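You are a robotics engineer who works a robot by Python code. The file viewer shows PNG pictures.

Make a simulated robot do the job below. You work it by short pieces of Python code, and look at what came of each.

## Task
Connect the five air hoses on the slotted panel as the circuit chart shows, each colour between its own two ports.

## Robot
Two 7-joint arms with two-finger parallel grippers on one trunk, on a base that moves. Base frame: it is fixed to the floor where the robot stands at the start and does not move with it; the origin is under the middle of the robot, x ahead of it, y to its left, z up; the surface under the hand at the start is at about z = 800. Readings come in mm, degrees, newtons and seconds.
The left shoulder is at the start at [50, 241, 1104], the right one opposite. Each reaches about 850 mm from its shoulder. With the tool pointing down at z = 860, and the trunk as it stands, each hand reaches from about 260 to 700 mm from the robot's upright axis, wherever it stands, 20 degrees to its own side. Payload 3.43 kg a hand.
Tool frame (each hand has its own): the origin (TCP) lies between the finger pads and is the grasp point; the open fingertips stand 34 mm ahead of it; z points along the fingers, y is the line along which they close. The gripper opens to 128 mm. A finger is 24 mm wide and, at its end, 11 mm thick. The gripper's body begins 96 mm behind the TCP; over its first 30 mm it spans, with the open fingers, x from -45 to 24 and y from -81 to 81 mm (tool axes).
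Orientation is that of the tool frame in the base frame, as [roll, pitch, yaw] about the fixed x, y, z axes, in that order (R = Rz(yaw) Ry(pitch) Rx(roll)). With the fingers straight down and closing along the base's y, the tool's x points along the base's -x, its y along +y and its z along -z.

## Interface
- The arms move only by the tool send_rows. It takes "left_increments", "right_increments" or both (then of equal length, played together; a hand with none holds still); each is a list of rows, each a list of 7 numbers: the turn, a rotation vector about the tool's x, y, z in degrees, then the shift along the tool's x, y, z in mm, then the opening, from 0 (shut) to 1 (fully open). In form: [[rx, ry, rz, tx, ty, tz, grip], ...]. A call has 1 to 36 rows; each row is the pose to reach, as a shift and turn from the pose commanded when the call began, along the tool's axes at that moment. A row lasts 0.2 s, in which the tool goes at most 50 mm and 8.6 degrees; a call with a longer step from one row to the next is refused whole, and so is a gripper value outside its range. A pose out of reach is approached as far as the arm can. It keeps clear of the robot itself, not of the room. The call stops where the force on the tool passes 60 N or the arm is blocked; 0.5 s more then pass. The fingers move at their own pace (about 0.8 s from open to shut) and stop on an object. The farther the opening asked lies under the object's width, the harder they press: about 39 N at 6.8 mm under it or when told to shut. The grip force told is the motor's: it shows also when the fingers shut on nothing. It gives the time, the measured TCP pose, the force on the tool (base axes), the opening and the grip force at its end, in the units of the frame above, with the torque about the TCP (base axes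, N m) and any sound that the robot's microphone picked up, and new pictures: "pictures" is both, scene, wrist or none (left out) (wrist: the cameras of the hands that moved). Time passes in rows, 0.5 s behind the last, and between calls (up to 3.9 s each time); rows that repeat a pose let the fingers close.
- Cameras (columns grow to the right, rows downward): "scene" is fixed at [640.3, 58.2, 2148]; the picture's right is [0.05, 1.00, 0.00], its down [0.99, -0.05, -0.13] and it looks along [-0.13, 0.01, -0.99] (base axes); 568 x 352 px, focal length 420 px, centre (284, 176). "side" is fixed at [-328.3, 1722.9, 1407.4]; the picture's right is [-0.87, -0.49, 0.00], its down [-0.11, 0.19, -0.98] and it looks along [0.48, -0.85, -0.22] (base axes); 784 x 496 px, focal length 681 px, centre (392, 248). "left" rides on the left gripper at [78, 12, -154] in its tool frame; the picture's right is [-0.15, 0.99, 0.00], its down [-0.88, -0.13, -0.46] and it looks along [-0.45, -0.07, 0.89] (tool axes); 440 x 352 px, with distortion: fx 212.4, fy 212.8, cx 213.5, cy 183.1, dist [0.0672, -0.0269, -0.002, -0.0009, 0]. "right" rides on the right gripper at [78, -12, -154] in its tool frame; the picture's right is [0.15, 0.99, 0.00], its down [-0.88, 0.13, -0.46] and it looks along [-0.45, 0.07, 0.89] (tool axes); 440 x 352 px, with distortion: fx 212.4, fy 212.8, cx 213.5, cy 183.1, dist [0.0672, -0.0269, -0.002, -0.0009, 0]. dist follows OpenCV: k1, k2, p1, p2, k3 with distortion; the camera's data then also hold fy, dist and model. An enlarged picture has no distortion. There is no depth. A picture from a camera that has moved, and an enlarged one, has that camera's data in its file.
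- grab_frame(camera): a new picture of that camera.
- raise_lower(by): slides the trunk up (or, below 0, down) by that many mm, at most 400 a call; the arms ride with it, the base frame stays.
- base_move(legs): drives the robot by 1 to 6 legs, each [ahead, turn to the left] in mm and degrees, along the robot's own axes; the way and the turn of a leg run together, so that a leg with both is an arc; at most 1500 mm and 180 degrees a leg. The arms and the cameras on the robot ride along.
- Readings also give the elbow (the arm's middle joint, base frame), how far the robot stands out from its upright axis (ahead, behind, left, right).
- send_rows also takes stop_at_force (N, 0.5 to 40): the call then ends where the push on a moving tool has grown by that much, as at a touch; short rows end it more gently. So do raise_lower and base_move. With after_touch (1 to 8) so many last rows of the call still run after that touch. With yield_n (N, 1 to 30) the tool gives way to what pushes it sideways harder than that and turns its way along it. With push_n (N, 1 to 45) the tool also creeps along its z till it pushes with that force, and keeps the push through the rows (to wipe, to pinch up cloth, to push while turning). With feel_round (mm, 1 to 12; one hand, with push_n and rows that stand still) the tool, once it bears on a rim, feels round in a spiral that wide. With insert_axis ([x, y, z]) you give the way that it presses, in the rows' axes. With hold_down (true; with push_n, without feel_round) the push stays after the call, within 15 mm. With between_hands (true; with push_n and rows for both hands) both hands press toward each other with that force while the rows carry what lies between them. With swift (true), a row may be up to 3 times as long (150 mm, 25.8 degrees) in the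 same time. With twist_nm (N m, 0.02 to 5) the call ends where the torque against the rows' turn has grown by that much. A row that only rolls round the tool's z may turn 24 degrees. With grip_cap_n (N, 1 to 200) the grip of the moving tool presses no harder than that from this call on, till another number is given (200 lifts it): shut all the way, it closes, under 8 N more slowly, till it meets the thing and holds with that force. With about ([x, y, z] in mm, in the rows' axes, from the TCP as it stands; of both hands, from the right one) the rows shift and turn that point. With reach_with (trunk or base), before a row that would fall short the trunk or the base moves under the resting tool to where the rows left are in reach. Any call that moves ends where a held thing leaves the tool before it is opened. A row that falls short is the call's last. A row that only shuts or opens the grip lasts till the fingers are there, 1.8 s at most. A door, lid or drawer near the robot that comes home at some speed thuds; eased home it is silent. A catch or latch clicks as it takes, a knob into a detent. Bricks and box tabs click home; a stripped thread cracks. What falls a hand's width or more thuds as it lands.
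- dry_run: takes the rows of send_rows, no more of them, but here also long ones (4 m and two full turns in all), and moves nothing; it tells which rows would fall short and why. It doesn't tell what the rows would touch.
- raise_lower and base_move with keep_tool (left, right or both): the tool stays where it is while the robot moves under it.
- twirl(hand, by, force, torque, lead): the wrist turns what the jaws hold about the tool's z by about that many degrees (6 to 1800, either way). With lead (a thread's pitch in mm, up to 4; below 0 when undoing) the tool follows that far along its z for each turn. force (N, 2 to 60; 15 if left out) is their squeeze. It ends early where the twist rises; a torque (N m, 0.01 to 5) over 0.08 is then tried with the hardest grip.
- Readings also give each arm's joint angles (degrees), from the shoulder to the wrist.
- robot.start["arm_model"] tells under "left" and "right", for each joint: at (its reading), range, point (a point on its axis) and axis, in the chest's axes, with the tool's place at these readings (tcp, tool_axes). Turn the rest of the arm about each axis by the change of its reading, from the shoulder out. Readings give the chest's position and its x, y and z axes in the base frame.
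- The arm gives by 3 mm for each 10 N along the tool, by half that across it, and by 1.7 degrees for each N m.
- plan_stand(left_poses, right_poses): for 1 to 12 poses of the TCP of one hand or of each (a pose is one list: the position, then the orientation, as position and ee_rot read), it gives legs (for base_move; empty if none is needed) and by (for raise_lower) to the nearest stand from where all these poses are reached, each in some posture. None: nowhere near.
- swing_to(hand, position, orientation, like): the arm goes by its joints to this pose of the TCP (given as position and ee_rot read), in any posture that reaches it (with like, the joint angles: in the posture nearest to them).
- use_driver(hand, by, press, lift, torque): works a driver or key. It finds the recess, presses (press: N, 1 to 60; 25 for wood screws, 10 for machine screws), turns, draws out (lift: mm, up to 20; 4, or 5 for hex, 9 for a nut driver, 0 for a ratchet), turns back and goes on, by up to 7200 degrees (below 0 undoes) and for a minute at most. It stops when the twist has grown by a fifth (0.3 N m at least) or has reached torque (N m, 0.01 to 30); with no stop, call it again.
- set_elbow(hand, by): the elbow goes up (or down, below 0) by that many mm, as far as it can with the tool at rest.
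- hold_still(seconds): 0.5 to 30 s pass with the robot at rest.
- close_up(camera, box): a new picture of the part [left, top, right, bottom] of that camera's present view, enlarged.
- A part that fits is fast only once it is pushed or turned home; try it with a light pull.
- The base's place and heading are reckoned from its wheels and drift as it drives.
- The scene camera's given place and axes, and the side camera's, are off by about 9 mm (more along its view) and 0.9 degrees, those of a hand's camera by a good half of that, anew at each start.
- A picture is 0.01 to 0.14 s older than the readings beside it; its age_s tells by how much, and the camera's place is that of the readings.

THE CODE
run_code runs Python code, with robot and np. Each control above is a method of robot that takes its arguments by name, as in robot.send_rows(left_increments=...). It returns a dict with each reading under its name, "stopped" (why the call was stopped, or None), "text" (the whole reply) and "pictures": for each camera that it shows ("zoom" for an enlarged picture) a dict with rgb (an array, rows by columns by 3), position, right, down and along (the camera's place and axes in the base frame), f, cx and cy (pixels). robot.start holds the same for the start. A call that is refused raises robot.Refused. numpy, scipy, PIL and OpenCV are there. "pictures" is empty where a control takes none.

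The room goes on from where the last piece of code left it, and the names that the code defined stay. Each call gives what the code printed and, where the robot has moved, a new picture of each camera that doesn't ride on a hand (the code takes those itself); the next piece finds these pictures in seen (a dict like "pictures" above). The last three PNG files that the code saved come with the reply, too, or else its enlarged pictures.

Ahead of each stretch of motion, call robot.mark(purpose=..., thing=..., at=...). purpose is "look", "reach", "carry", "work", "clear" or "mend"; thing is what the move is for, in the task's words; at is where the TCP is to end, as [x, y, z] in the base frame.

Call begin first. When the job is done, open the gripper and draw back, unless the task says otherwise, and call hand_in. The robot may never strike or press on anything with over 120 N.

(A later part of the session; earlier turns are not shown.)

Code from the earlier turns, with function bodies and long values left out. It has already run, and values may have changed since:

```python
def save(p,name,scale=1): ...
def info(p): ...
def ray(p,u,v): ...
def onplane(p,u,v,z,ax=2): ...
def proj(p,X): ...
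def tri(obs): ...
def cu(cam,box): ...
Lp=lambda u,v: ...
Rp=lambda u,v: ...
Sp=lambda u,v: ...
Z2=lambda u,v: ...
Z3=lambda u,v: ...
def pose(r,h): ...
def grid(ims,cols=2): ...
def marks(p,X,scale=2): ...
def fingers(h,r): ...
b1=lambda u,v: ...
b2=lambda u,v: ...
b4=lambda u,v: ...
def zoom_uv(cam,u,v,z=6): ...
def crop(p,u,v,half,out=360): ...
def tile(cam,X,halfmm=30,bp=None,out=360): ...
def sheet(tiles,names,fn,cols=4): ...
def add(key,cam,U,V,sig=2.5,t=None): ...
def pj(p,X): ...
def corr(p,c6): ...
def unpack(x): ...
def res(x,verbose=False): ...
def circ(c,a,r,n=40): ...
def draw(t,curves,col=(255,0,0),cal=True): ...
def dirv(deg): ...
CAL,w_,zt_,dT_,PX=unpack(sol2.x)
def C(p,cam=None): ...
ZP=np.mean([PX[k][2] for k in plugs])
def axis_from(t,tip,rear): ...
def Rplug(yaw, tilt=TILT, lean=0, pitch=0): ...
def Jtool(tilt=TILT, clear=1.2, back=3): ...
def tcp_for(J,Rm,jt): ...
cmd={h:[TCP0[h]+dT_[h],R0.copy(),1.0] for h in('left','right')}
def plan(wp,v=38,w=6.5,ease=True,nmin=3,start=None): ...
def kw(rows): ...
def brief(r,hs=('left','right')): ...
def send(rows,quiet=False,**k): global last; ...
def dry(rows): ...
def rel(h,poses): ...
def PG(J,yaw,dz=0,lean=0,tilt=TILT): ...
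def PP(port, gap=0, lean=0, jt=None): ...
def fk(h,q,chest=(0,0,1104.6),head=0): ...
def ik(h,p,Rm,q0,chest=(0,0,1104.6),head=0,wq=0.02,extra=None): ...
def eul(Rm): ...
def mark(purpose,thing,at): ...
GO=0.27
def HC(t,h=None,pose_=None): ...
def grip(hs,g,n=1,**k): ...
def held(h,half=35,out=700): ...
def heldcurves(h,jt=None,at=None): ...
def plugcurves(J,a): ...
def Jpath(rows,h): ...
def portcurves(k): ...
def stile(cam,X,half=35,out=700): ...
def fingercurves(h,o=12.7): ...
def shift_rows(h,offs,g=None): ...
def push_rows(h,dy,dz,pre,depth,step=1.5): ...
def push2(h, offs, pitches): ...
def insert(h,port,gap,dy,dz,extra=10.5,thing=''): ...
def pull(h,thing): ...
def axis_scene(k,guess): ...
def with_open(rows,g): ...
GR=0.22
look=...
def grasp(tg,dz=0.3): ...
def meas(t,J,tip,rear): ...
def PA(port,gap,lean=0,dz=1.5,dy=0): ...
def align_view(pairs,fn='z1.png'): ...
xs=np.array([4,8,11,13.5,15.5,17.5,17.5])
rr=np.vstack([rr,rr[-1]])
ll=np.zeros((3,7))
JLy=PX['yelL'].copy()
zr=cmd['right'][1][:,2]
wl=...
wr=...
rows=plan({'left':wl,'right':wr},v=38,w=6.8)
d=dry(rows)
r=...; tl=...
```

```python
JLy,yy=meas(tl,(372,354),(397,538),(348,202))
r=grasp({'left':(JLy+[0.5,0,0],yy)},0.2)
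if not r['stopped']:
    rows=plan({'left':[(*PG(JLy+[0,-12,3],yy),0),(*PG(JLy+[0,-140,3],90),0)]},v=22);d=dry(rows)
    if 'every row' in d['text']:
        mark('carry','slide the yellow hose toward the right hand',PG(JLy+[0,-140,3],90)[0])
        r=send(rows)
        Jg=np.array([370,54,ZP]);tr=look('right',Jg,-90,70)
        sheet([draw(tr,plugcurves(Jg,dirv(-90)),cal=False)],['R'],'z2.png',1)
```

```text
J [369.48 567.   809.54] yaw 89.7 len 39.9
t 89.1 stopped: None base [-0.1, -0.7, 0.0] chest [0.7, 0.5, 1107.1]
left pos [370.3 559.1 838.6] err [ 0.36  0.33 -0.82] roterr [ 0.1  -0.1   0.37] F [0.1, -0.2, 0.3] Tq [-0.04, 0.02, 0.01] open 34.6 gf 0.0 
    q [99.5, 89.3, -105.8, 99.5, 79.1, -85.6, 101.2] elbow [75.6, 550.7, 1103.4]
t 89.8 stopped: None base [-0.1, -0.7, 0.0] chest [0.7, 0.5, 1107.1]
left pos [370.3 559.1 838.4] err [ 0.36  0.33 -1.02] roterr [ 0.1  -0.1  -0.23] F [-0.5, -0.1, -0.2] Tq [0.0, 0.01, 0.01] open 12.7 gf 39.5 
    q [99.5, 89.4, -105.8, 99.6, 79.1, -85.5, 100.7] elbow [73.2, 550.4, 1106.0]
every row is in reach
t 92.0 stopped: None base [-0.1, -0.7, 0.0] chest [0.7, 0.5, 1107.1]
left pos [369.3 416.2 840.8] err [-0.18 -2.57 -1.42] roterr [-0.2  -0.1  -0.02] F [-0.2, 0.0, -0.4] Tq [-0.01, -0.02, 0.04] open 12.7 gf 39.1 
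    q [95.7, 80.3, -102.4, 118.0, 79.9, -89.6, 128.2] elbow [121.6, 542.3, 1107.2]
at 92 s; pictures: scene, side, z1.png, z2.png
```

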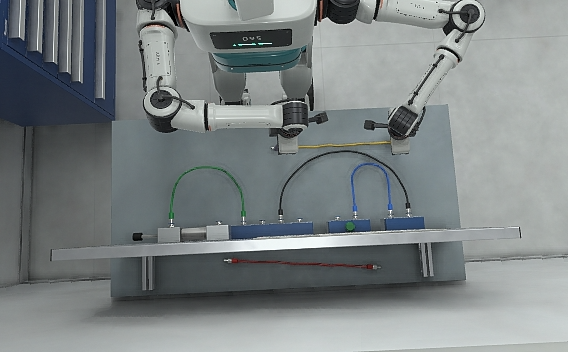

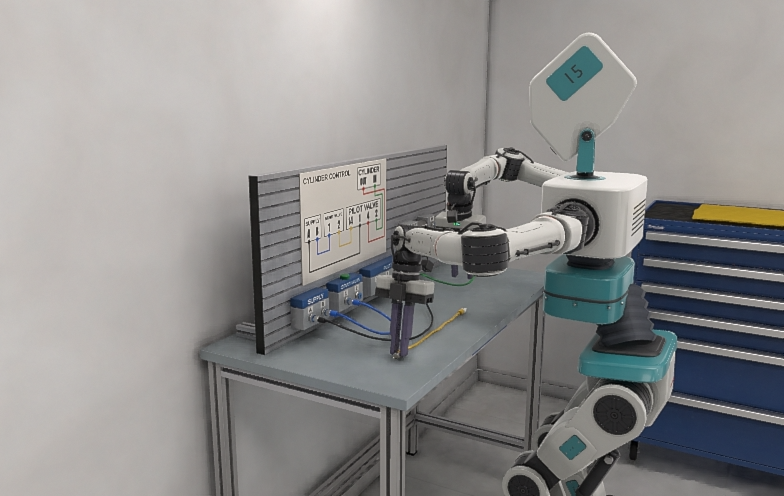

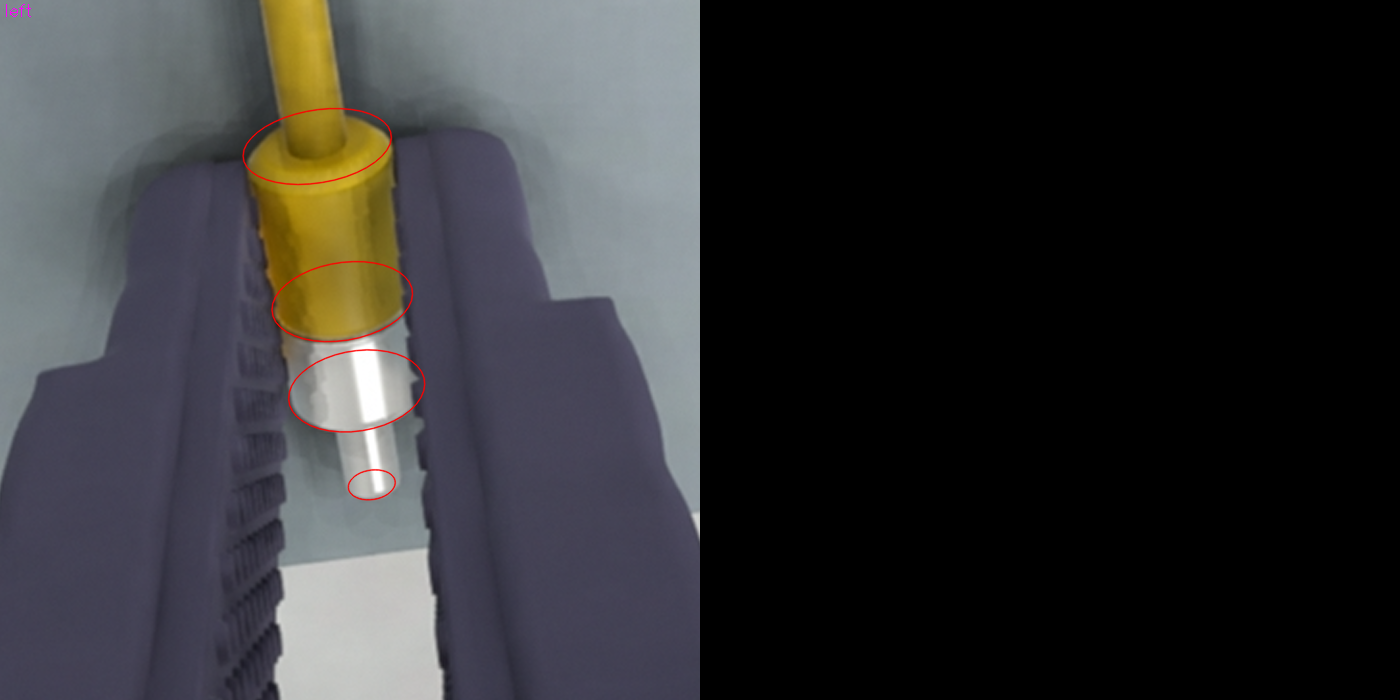

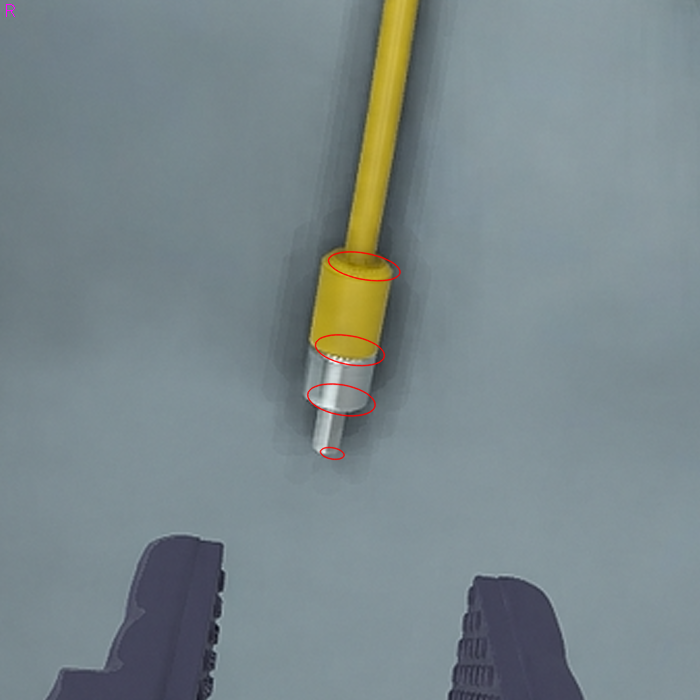

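```python
JRy,yk=meas(tr,(343,348),(327,449),(357,263))
JRy=JRy+[0.8,-0.3,0]
mark('reach','right plug of the yellow hose',PG(JRy,yk)[0])
rows=plan({'right':[(*PG(JRy,yk,45),GO),(*PG(JRy,yk,14),GO)]},v=28);d=dry(rows)
if 'every row' in d['text']:
    r=send(rows)
    r=grasp({'right':(JRy,yk)},0.5)
    wl=[(*PG([372,415,862],82),0),(*PG([440,325,912],46),0),(*PA('S2',34,dy=5,dz=14),0),(*PA('S2',6,dy=0.8,dz=1.2),0)]
    wr=[(*PG([372,58,858],-80),0),(*PG([440,62,910],-46,lean=10),0),(*PA('P14',34,24,dz=14,dy=-3),0),(*PA('P14',6,25,dz=1.0),0)]
    rows=plan({'left':wl,'right':wr},v=34,w=6.5);print(len(rows['left']))
    print(np.linalg.norm(Jpath(rows,'left')-Jpath(rows,'right'),axis=1).round(0));print(Jpath(rows,'left').round(0).tolist())
    d=dry(rows)
```

```text
J [368.55  54.19 809.54] yaw -89.6 len 40.5
every row is in reach
t 93.5 stopped: None base [-0.1, -0.7, 0.0] chest [0.7, 0.5, 1107.1]
right pos [369.2  59.8 850.7] err [-0.1  -2.33 -2.52] roterr [-0.    0.2   0.31] F [-0.7, -0.1, 0.0] Tq [-0.03, 0.05, 0.02] open 34.7 gf 0.1 
    q [98.4, -5.4, -102.4, 87.3, -80.6, 87.3, 0.2] elbow [355.9, -192.2, 1144.4]
t 94.8 stopped: None base [-0.1, -0.7, 0.0] chest [0.7, 0.5, 1107.1]
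right pos [369.6  61.4 839.3] err [ 0.3  -0.73 -0.42] roterr [0.1  0.2  0.31] F [0.0, -0.8, 0.1] Tq [0.04, 0.01, 0.0] open 34.7 gf 0.2 
    q [97.3, -5.9, -103.4, 86.8, -81.5, 86.4, 0.3] elbow [354.5, -190.3, 1137.8]
t 95.8 stopped: None base [-0.1, -0.7, 0.0] chest [0.7, 0.5, 1107.1]
right pos [369.5  61.4 839.2] err [ 0.2  -0.73 -0.52] roterr [0.1  0.2  0.31] F [-0.1, -0.3, 0.6] Tq [0.04, -0.02, -0.01] open 12.9 gf 39.4 
    q [97.3, -5.9, -103.3, 86.8, -81.5, 86.4, 0.3] elbow [354.5, -190.3, 1137.8]
18
[370. 363. 352. 338. 321. 303. 284. 266. 248. 228. 206. 184. 163. 144. 129. 119. 115. 114.]
[[370.0, 425.0, 823.0], [371.0, 420.0, 848.0], [374.0, 410.0, 869.0], [381.0, 396.0, 883.0], [393.0, 380.0, 894.0], [408.0, 362.0, 903.0], [423.0, 344.0, 909.0], [438.0, 328.0, 912.0], [450.0, 312.0, 911.0], [461.0, 296.0, 909.0], [472.0, 280.0, 906.0], [484.0, 264.0, 901.0], [496.0, 250.0, 895.0], [510.0, 237.0, 888.0], [527.0, 227.0, 881.0], [544.0, 221.0, 873.0], [561.0, 219.0, 865.0], [567.0, 218.0, 862.0]]
every row is in reach
at 96 s; pictures: scene, side, z1.png
```

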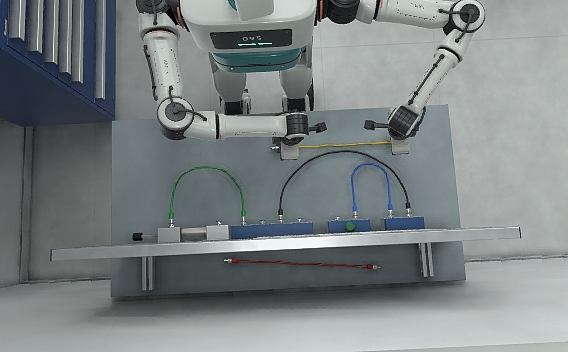

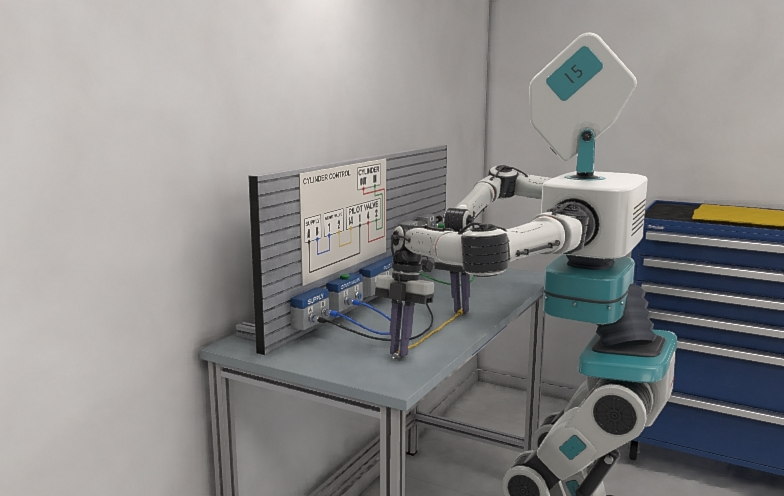

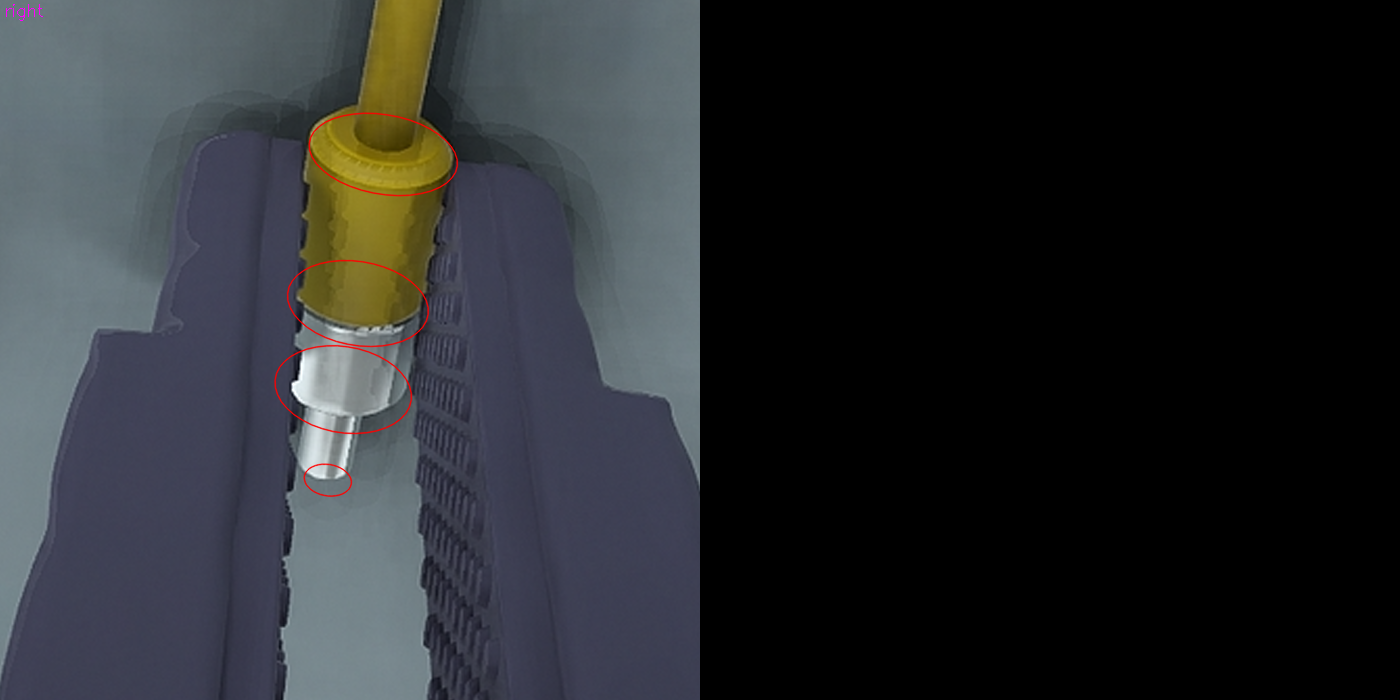

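```python
mark('carry','yellow hose to start valve 2 and pilot valve 14',PA('S2',6)[0])
r=send(rows)
ts=align_view([('left','S2'),('right','P14')])
sheet([stile('scene',PX['S2']-[12,0,0],30),stile('scene',PX['P14']-[12,0,0],30)],['S2','P14'],'z2.png',2)
```

```text
t 99.8 stopped: None base [-0.1, -0.7, 0.0] chest [0.7, 0.6, 1106.6]
left pos [558.2 217.6 891.1] err [-0.9  -0.78 -0.99] roterr [-0.2  -0.2  -0.14] F [-0.1, 0.1, -0.1] Tq [-0.04, -0.01, 0.03] open 12.7 gf 38.6 
    q [97.4, 39.8, -97.5, 87.5, 88.4, -80.6, 47.8] elbow [299.2, 427.5, 1134.8]
right pos [558.2  92.6 887.6] err [-0.87  0.81 -1.52] roterr [-0.16 -0.33  0.14] F [-0.2, 0.7, -0.8] Tq [-0.04, -0.02, -0.01] open 12.9 gf 39.3 
    q [89.2, 7.5, -89.9, 69.8, -88.4, 63.1, -116.2] elbow [363.1, -262.6, 1102.3]
at 100 s; pictures: scene, side, z1.png, z2.png
```

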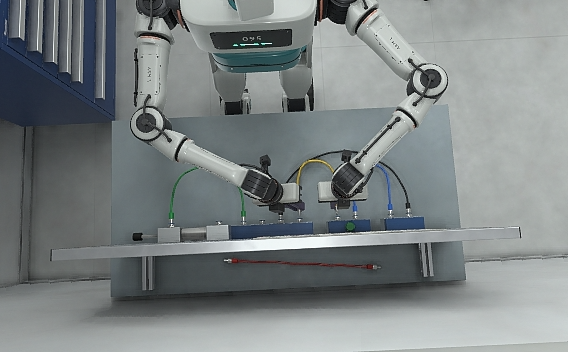

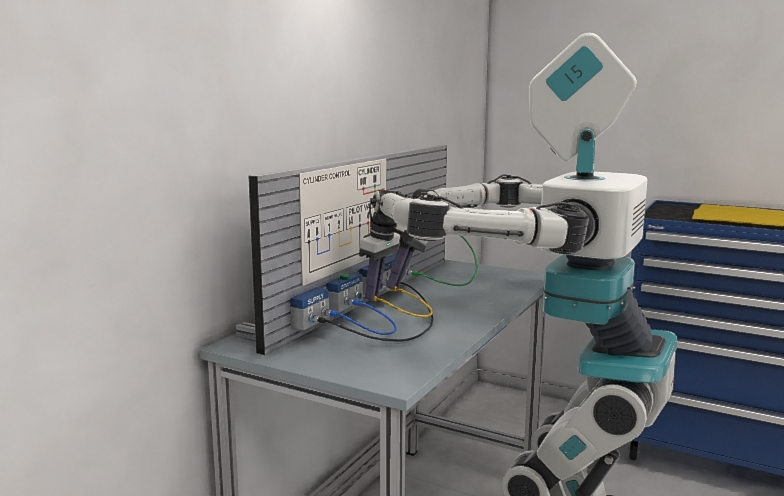

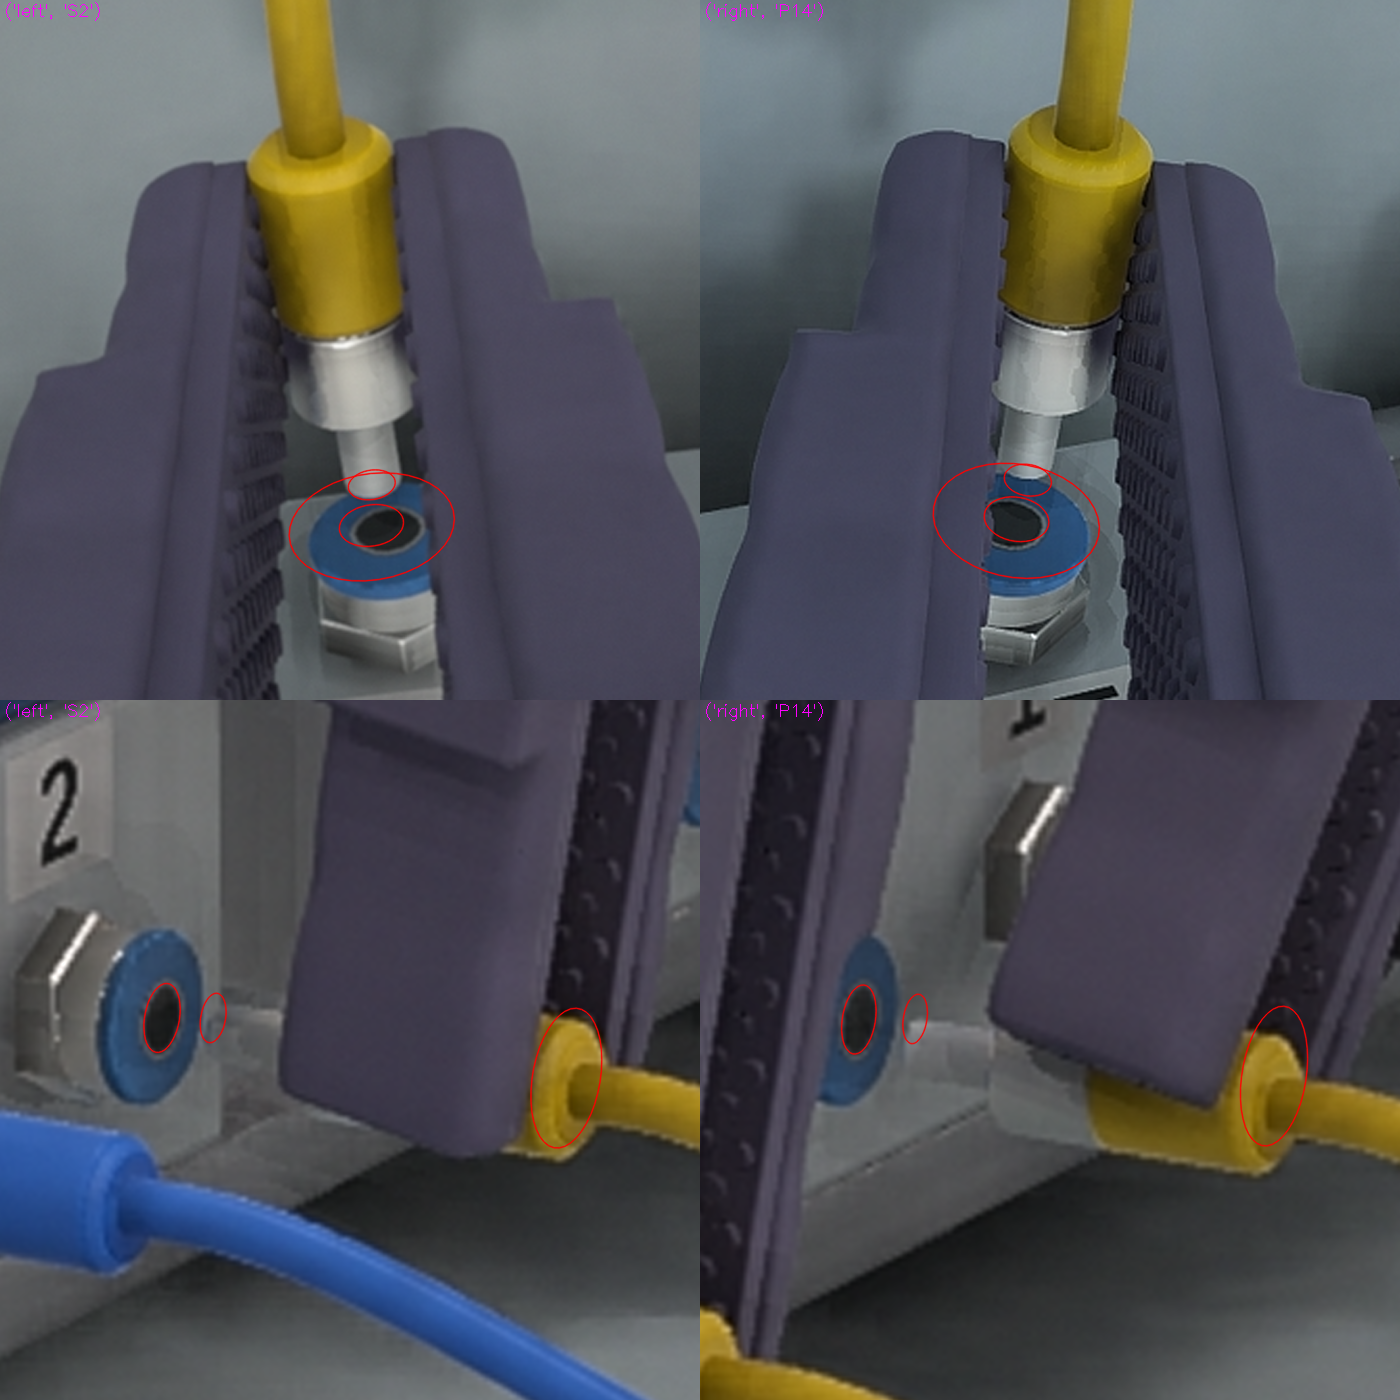

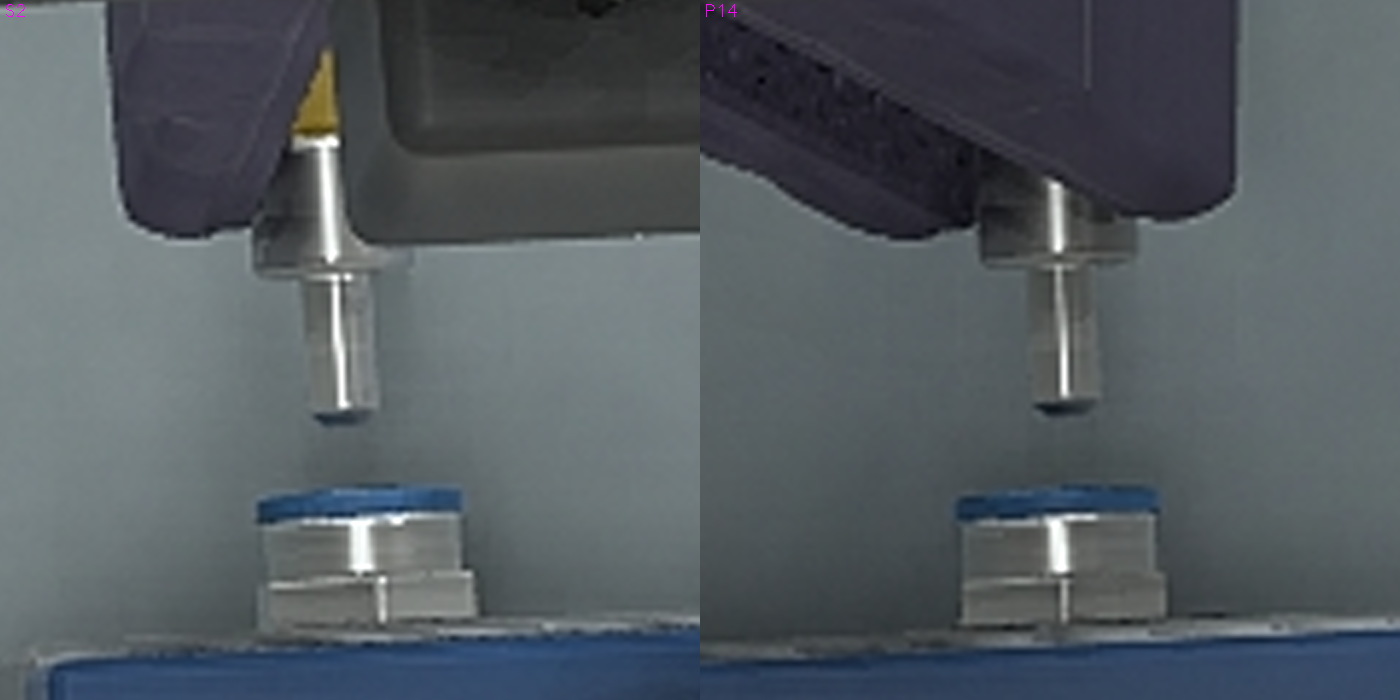

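```python
def insert(h,port,gap,dy,dz,extra=12.5,thing=''):
    tot=gap+12.5+extra
    xs=np.r_[max(gap-4,0.5)*0.5,max(gap-3,1),np.linspace(gap-1,tot,int(np.ceil((tot-gap+1)/2))+1)]
    fr=np.r_[0.75,np.ones(len(xs)-1)]
    pit=1.9*np.clip((xs-gap-5)/(tot-gap-5),0,1)
    rows={h:push2(h,[[x,dy*f,dz*f] for x,f in zip(xs,fr)],pit)}
    d=robot.dry_run(**kw(rows))
    assert 'every row' in d['text'],d['text']
    mark('work',thing,cmd[h][0]+[gap+12.5,dy,dz])
    r=send(rows,stop_at_force=34)
    print('heard',r.get('heard'));return r
def pull_release(h,r,thing):
    lag=abs(r[h+'_contact_force'][0])*0.43
    mark('work',thing,cmd[h][0]-[lag+3,0,0])
    r=send({h:push2(h,[[-lag/2,0,0],[-lag,0,0],[-lag-3,0,0]],[-0.9,-1.9,-2.4])})
    ok=r[h+'_contact_force'][0]>3.5
    if ok:
        mark('clear',thing.replace('light pull on','let go of'),cmd[h][0])
        r2=grip((h,),GR,quiet=True)
    print('holds',ok);return ok
r1=insert('left','S2',5.7,1.1,0.5,thing='push the yellow plug into start valve port 2')
if r1.get('heard') and not r1['stopped'] and pull_release('left',r1,'light pull on the yellow plug in start valve port 2'):
    r2=insert('right','P14',6.3,-1.1,1.4,thing='push the yellow plug into pilot valve port 14')
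    if r2.get('heard') and not r2['stopped']: pull_release('right',r2,'light pull on the yellow plug in pilot valve port 14')
sheet([held('left'),held('right'),stile('scene',PX['S2']-[12,0,0],30),stile('scene',PX['P14']-[12,0,0],30)],['L','R','S2','P14'],'z1.png',2)
```

```text
t 103.3 stopped: None base [-0.3, -0.7, 0.0] chest [-2.6, 0.7, 1105.6]
left pos [577.1 218.5 891.7] err [-11.72  -0.98  -0.6 ] roterr [0.2  2.1  0.04] F [-24.4, 1.4, 2.7] Tq [0.03, 0.61, 0.01] open 12.7 gf 38.3 
    q [96.4, 36.8, -96.8, 80.9, 88.7, -80.9, 44.3] elbow [308.3, 410.6, 1131.4]
heard snap
t 104.1 stopped: None base [0.2, -0.7, 0.0] chest [1.1, 0.4, 1105.5]
left pos [577.2 218.7 891.9] err [ 0.63 -0.78 -0.76] roterr [ 0.1  -0.1  -0.28] F [2.9, -2.9, -2.3] Tq [-0.07, -0.06, -0.06] open 12.7 gf 38.9 
    q [96.5, 37.3, -96.5, 81.5, 88.8, -81.3, 44.2] elbow [309.1, 413.4, 1128.3]
holds False
at 104 s; pictures: scene, side, z1.png
```

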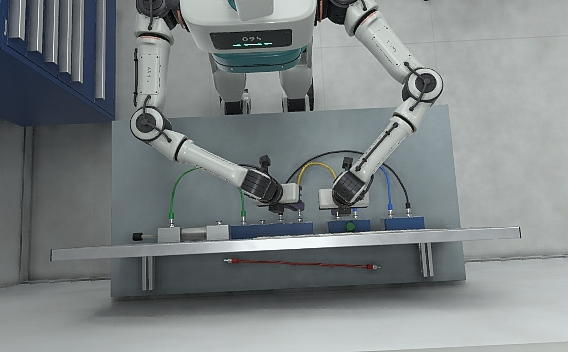

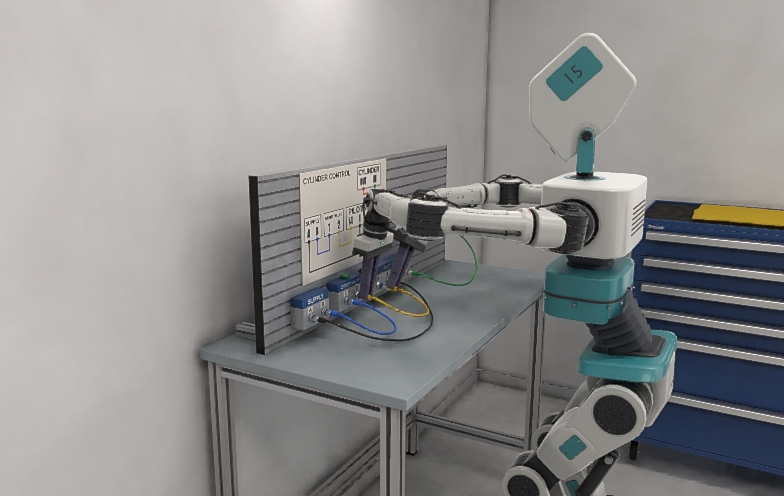

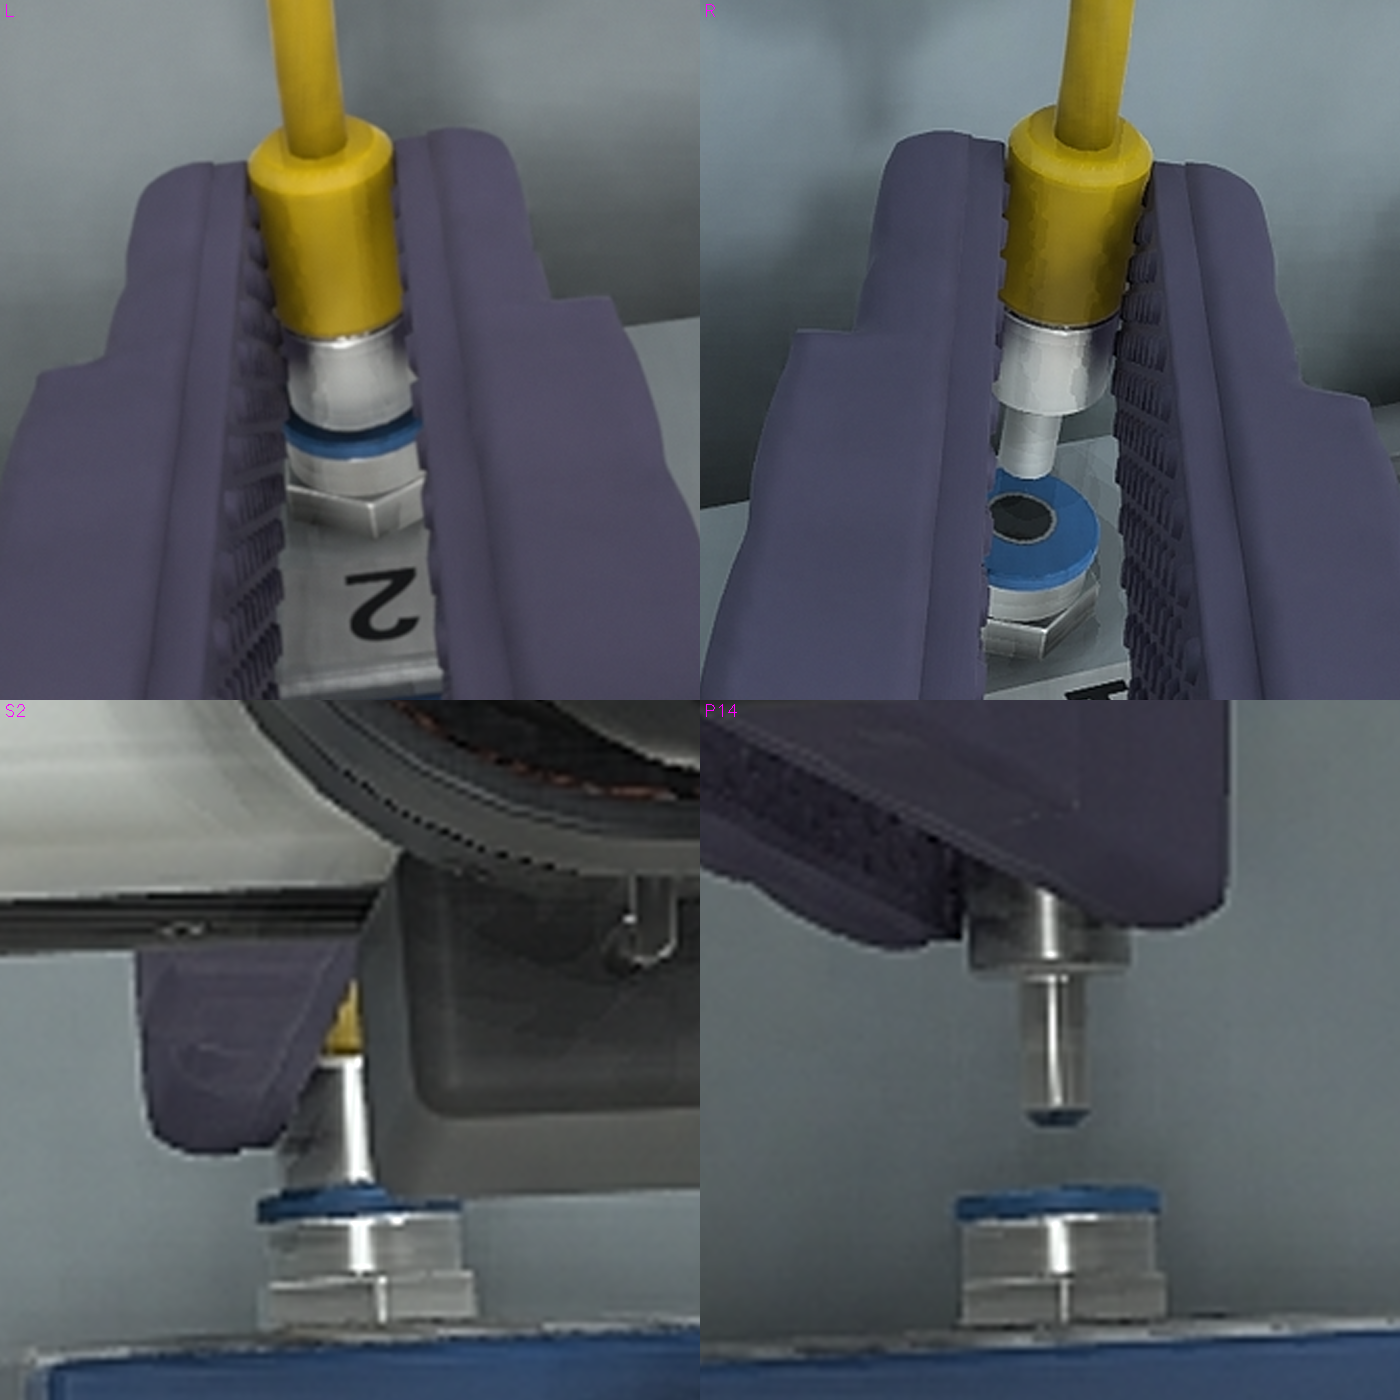

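```python
mark('work','light pull on the yellow plug in start valve port 2',cmd['left'][0]-[2,0,0])
r=send({'left':push2('left',[[-2,0,0]],[-0.2])})
if r['left_contact_force'][0]>4.5:
    mark('clear','yellow plug in start valve port 2',cmd['left'][0]);r=grip(('left',),GR)
ts=align_view([('right','P14')])
sheet([stile('scene',PX['S2']-[12,0,0],30),stile('scene',PX['P14']-[12,0,0],30)],['S2','P14'],'z2.png',2)
```

```text
t 104.7 stopped: None base [0.0, -0.7, 0.0] chest [1.3, 0.3, 1105.6]
left pos [577.1 218.8 891.8] err [ 2.42 -0.68 -0.89] roterr [-0.3  -0.6  -0.25] F [6.1, -3.6, -3.0] Tq [-0.08, -0.08, -0.12] open 12.7 gf 39.5 
    q [96.4, 37.6, -96.3, 81.9, 88.7, -81.0, 44.4] elbow [307.9, 411.6, 1132.4]
t 106.2 stopped: None base [-0.1, -0.7, 0.0] chest [-0.1, -0.0, 1105.2]
left pos [577.1 219.  891.7] err [ 2.42 -0.48 -0.99] roterr [-0.49 -0.7  -0.18] F [0.6, 1.0, -0.4] Tq [0.03, 0.01, 0.0] open 27.8 gf 0.0 
    q [96.3, 37.6, -96.2, 81.8, 88.6, -80.9, 44.3] elbow [307.0, 414.9, 1131.1]
at 106 s; pictures: scene, side, z1.png, z2.png
```

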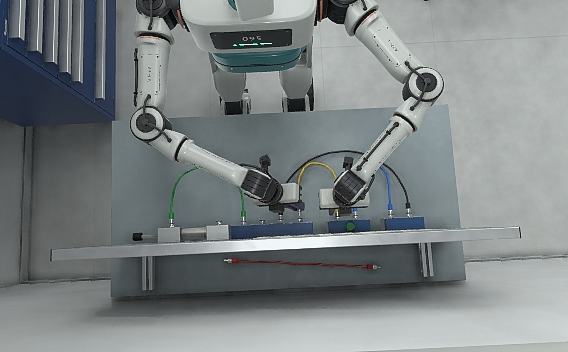

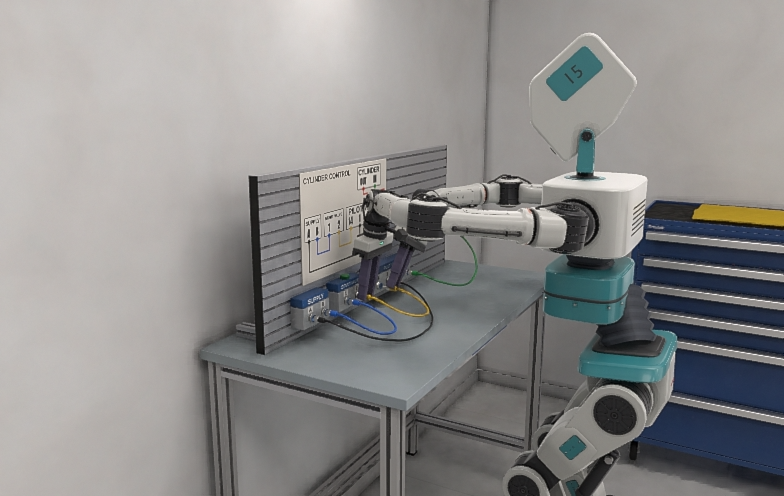

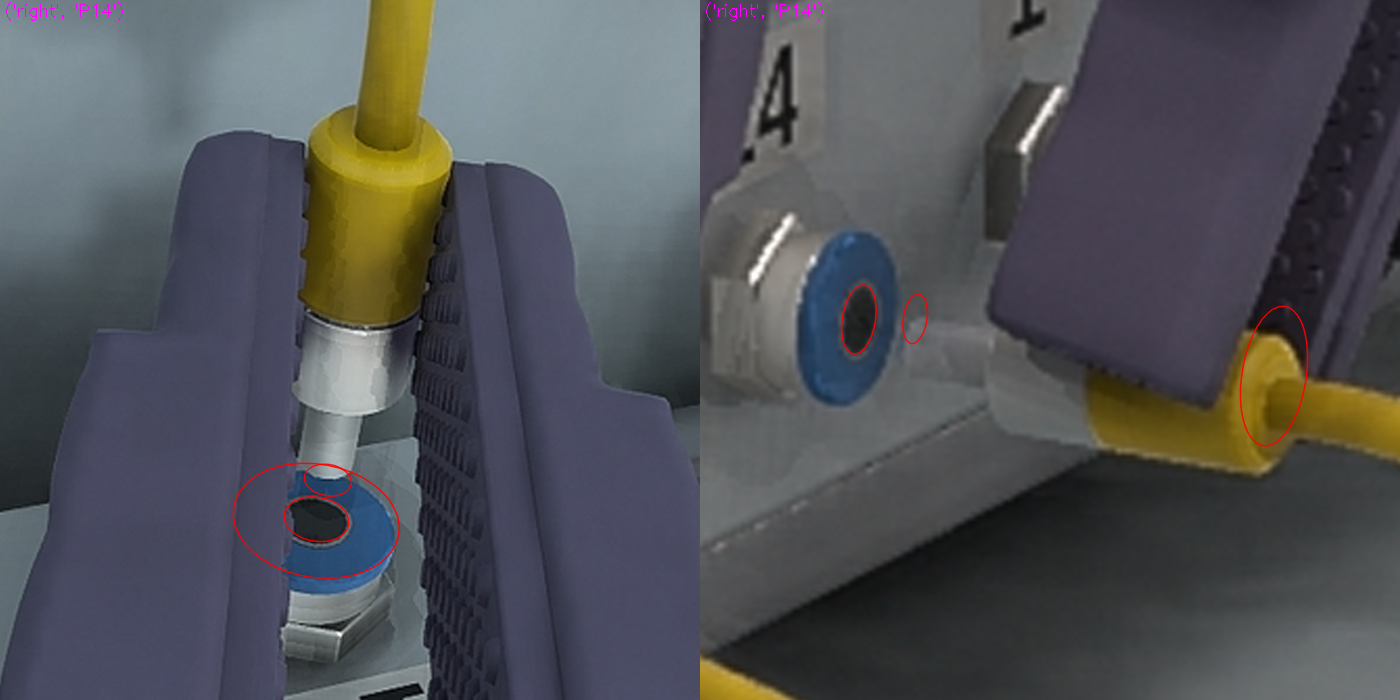

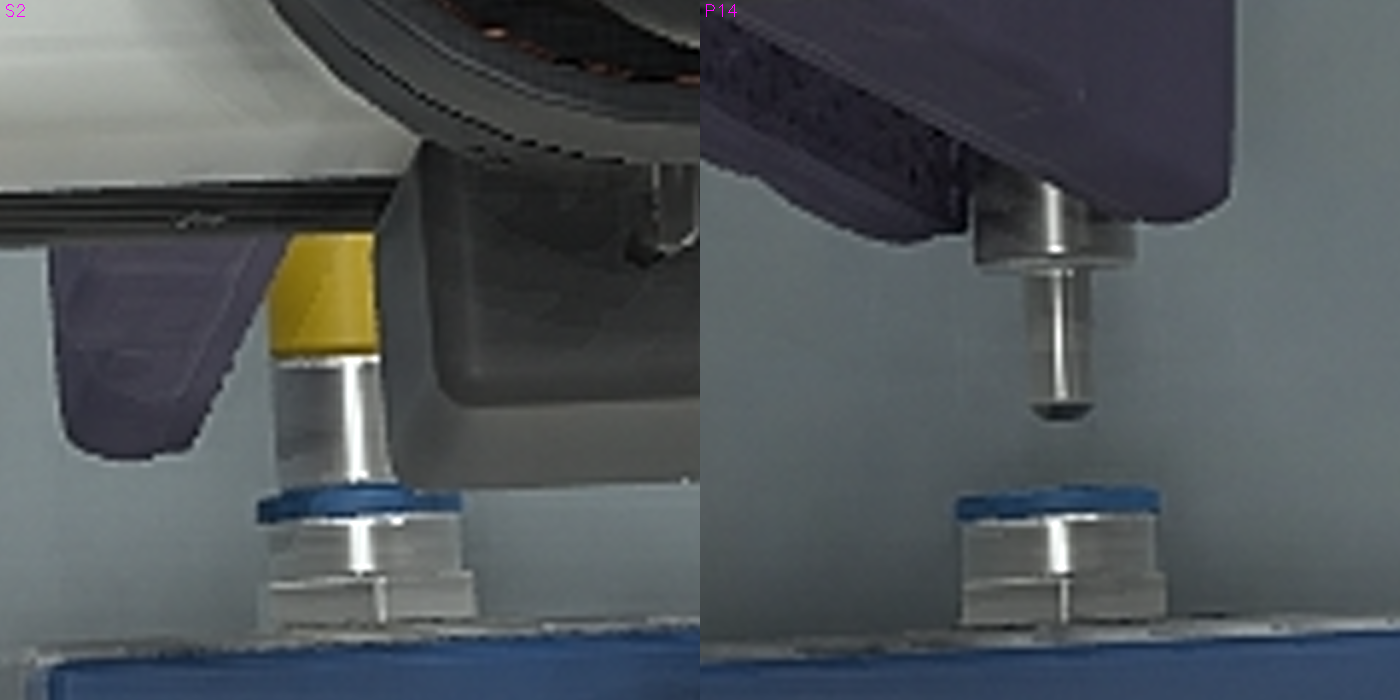

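```python
def pull_release(h,r,thing):
    lag=abs(r[h+'_contact_force'][0])*0.45
    mark('work',thing,cmd[h][0]-[lag+3.5,0,0])
    r=send({h:push2(h,[[-lag/2,0,0],[-lag,0,0],[-lag-3.8,0,0]],[-0.9,-1.9,-2.4])})
    ok=r[h+'_contact_force'][0]>3.5
    if ok:
        mark('clear',thing.replace('light pull on ',''),cmd[h][0])
        r2=grip((h,),GR,quiet=True)
    print('holds',ok);return ok
r2=insert('right','P14',6.1,-0.8,1.5,thing='push the yellow plug into pilot valve port 14')
if r2.get('heard') and not r2['stopped']: pull_release('right',r2,'light pull on the yellow plug in pilot valve port 14')
sheet([held('right'),stile('scene',PX['P14']-[12,0,0],30),stile('scene',PX['P2']-[12,0,0],30),stile('scene',PX['A']-[12,0,0],30)],['R','P14','P2','A'],'z1.png',2)
```

```text
t 109.8 stopped: None base [-0.2, -0.7, 0.0] chest [-1.7, -0.7, 1105.8]
right pos [578.4  90.4 889.7] err [-10.88  -0.59  -0.63] roterr [-0.25  1.87  0.72] F [-22.8, -5.1, -0.2] Tq [-0.17, 0.72, 0.1] open 12.8 gf 39.5 
    q [88.7, 4.9, -88.8, 62.0, -86.3, 64.4, -122.6] elbow [357.5, -248.6, 1097.9]
heard snap
t 110.7 stopped: None base [0.1, -0.7, 0.0] chest [-0.3, -0.0, 1104.6]
right pos [578.4  90.4 889.8] err [ 2.06 -0.59 -0.89] roterr [0.2  0.04 0.09] F [-1.0, -0.4, -1.2] Tq [-0.02, 0.0, 0.05] open 12.8 gf 39.3 
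    q [88.7, 5.3, -88.5, 62.7, -86.3, 64.3, -121.7] elbow [364.9, -251.7, 1098.6]
holds False
at 111 s; pictures: scene, side, z1.png
```

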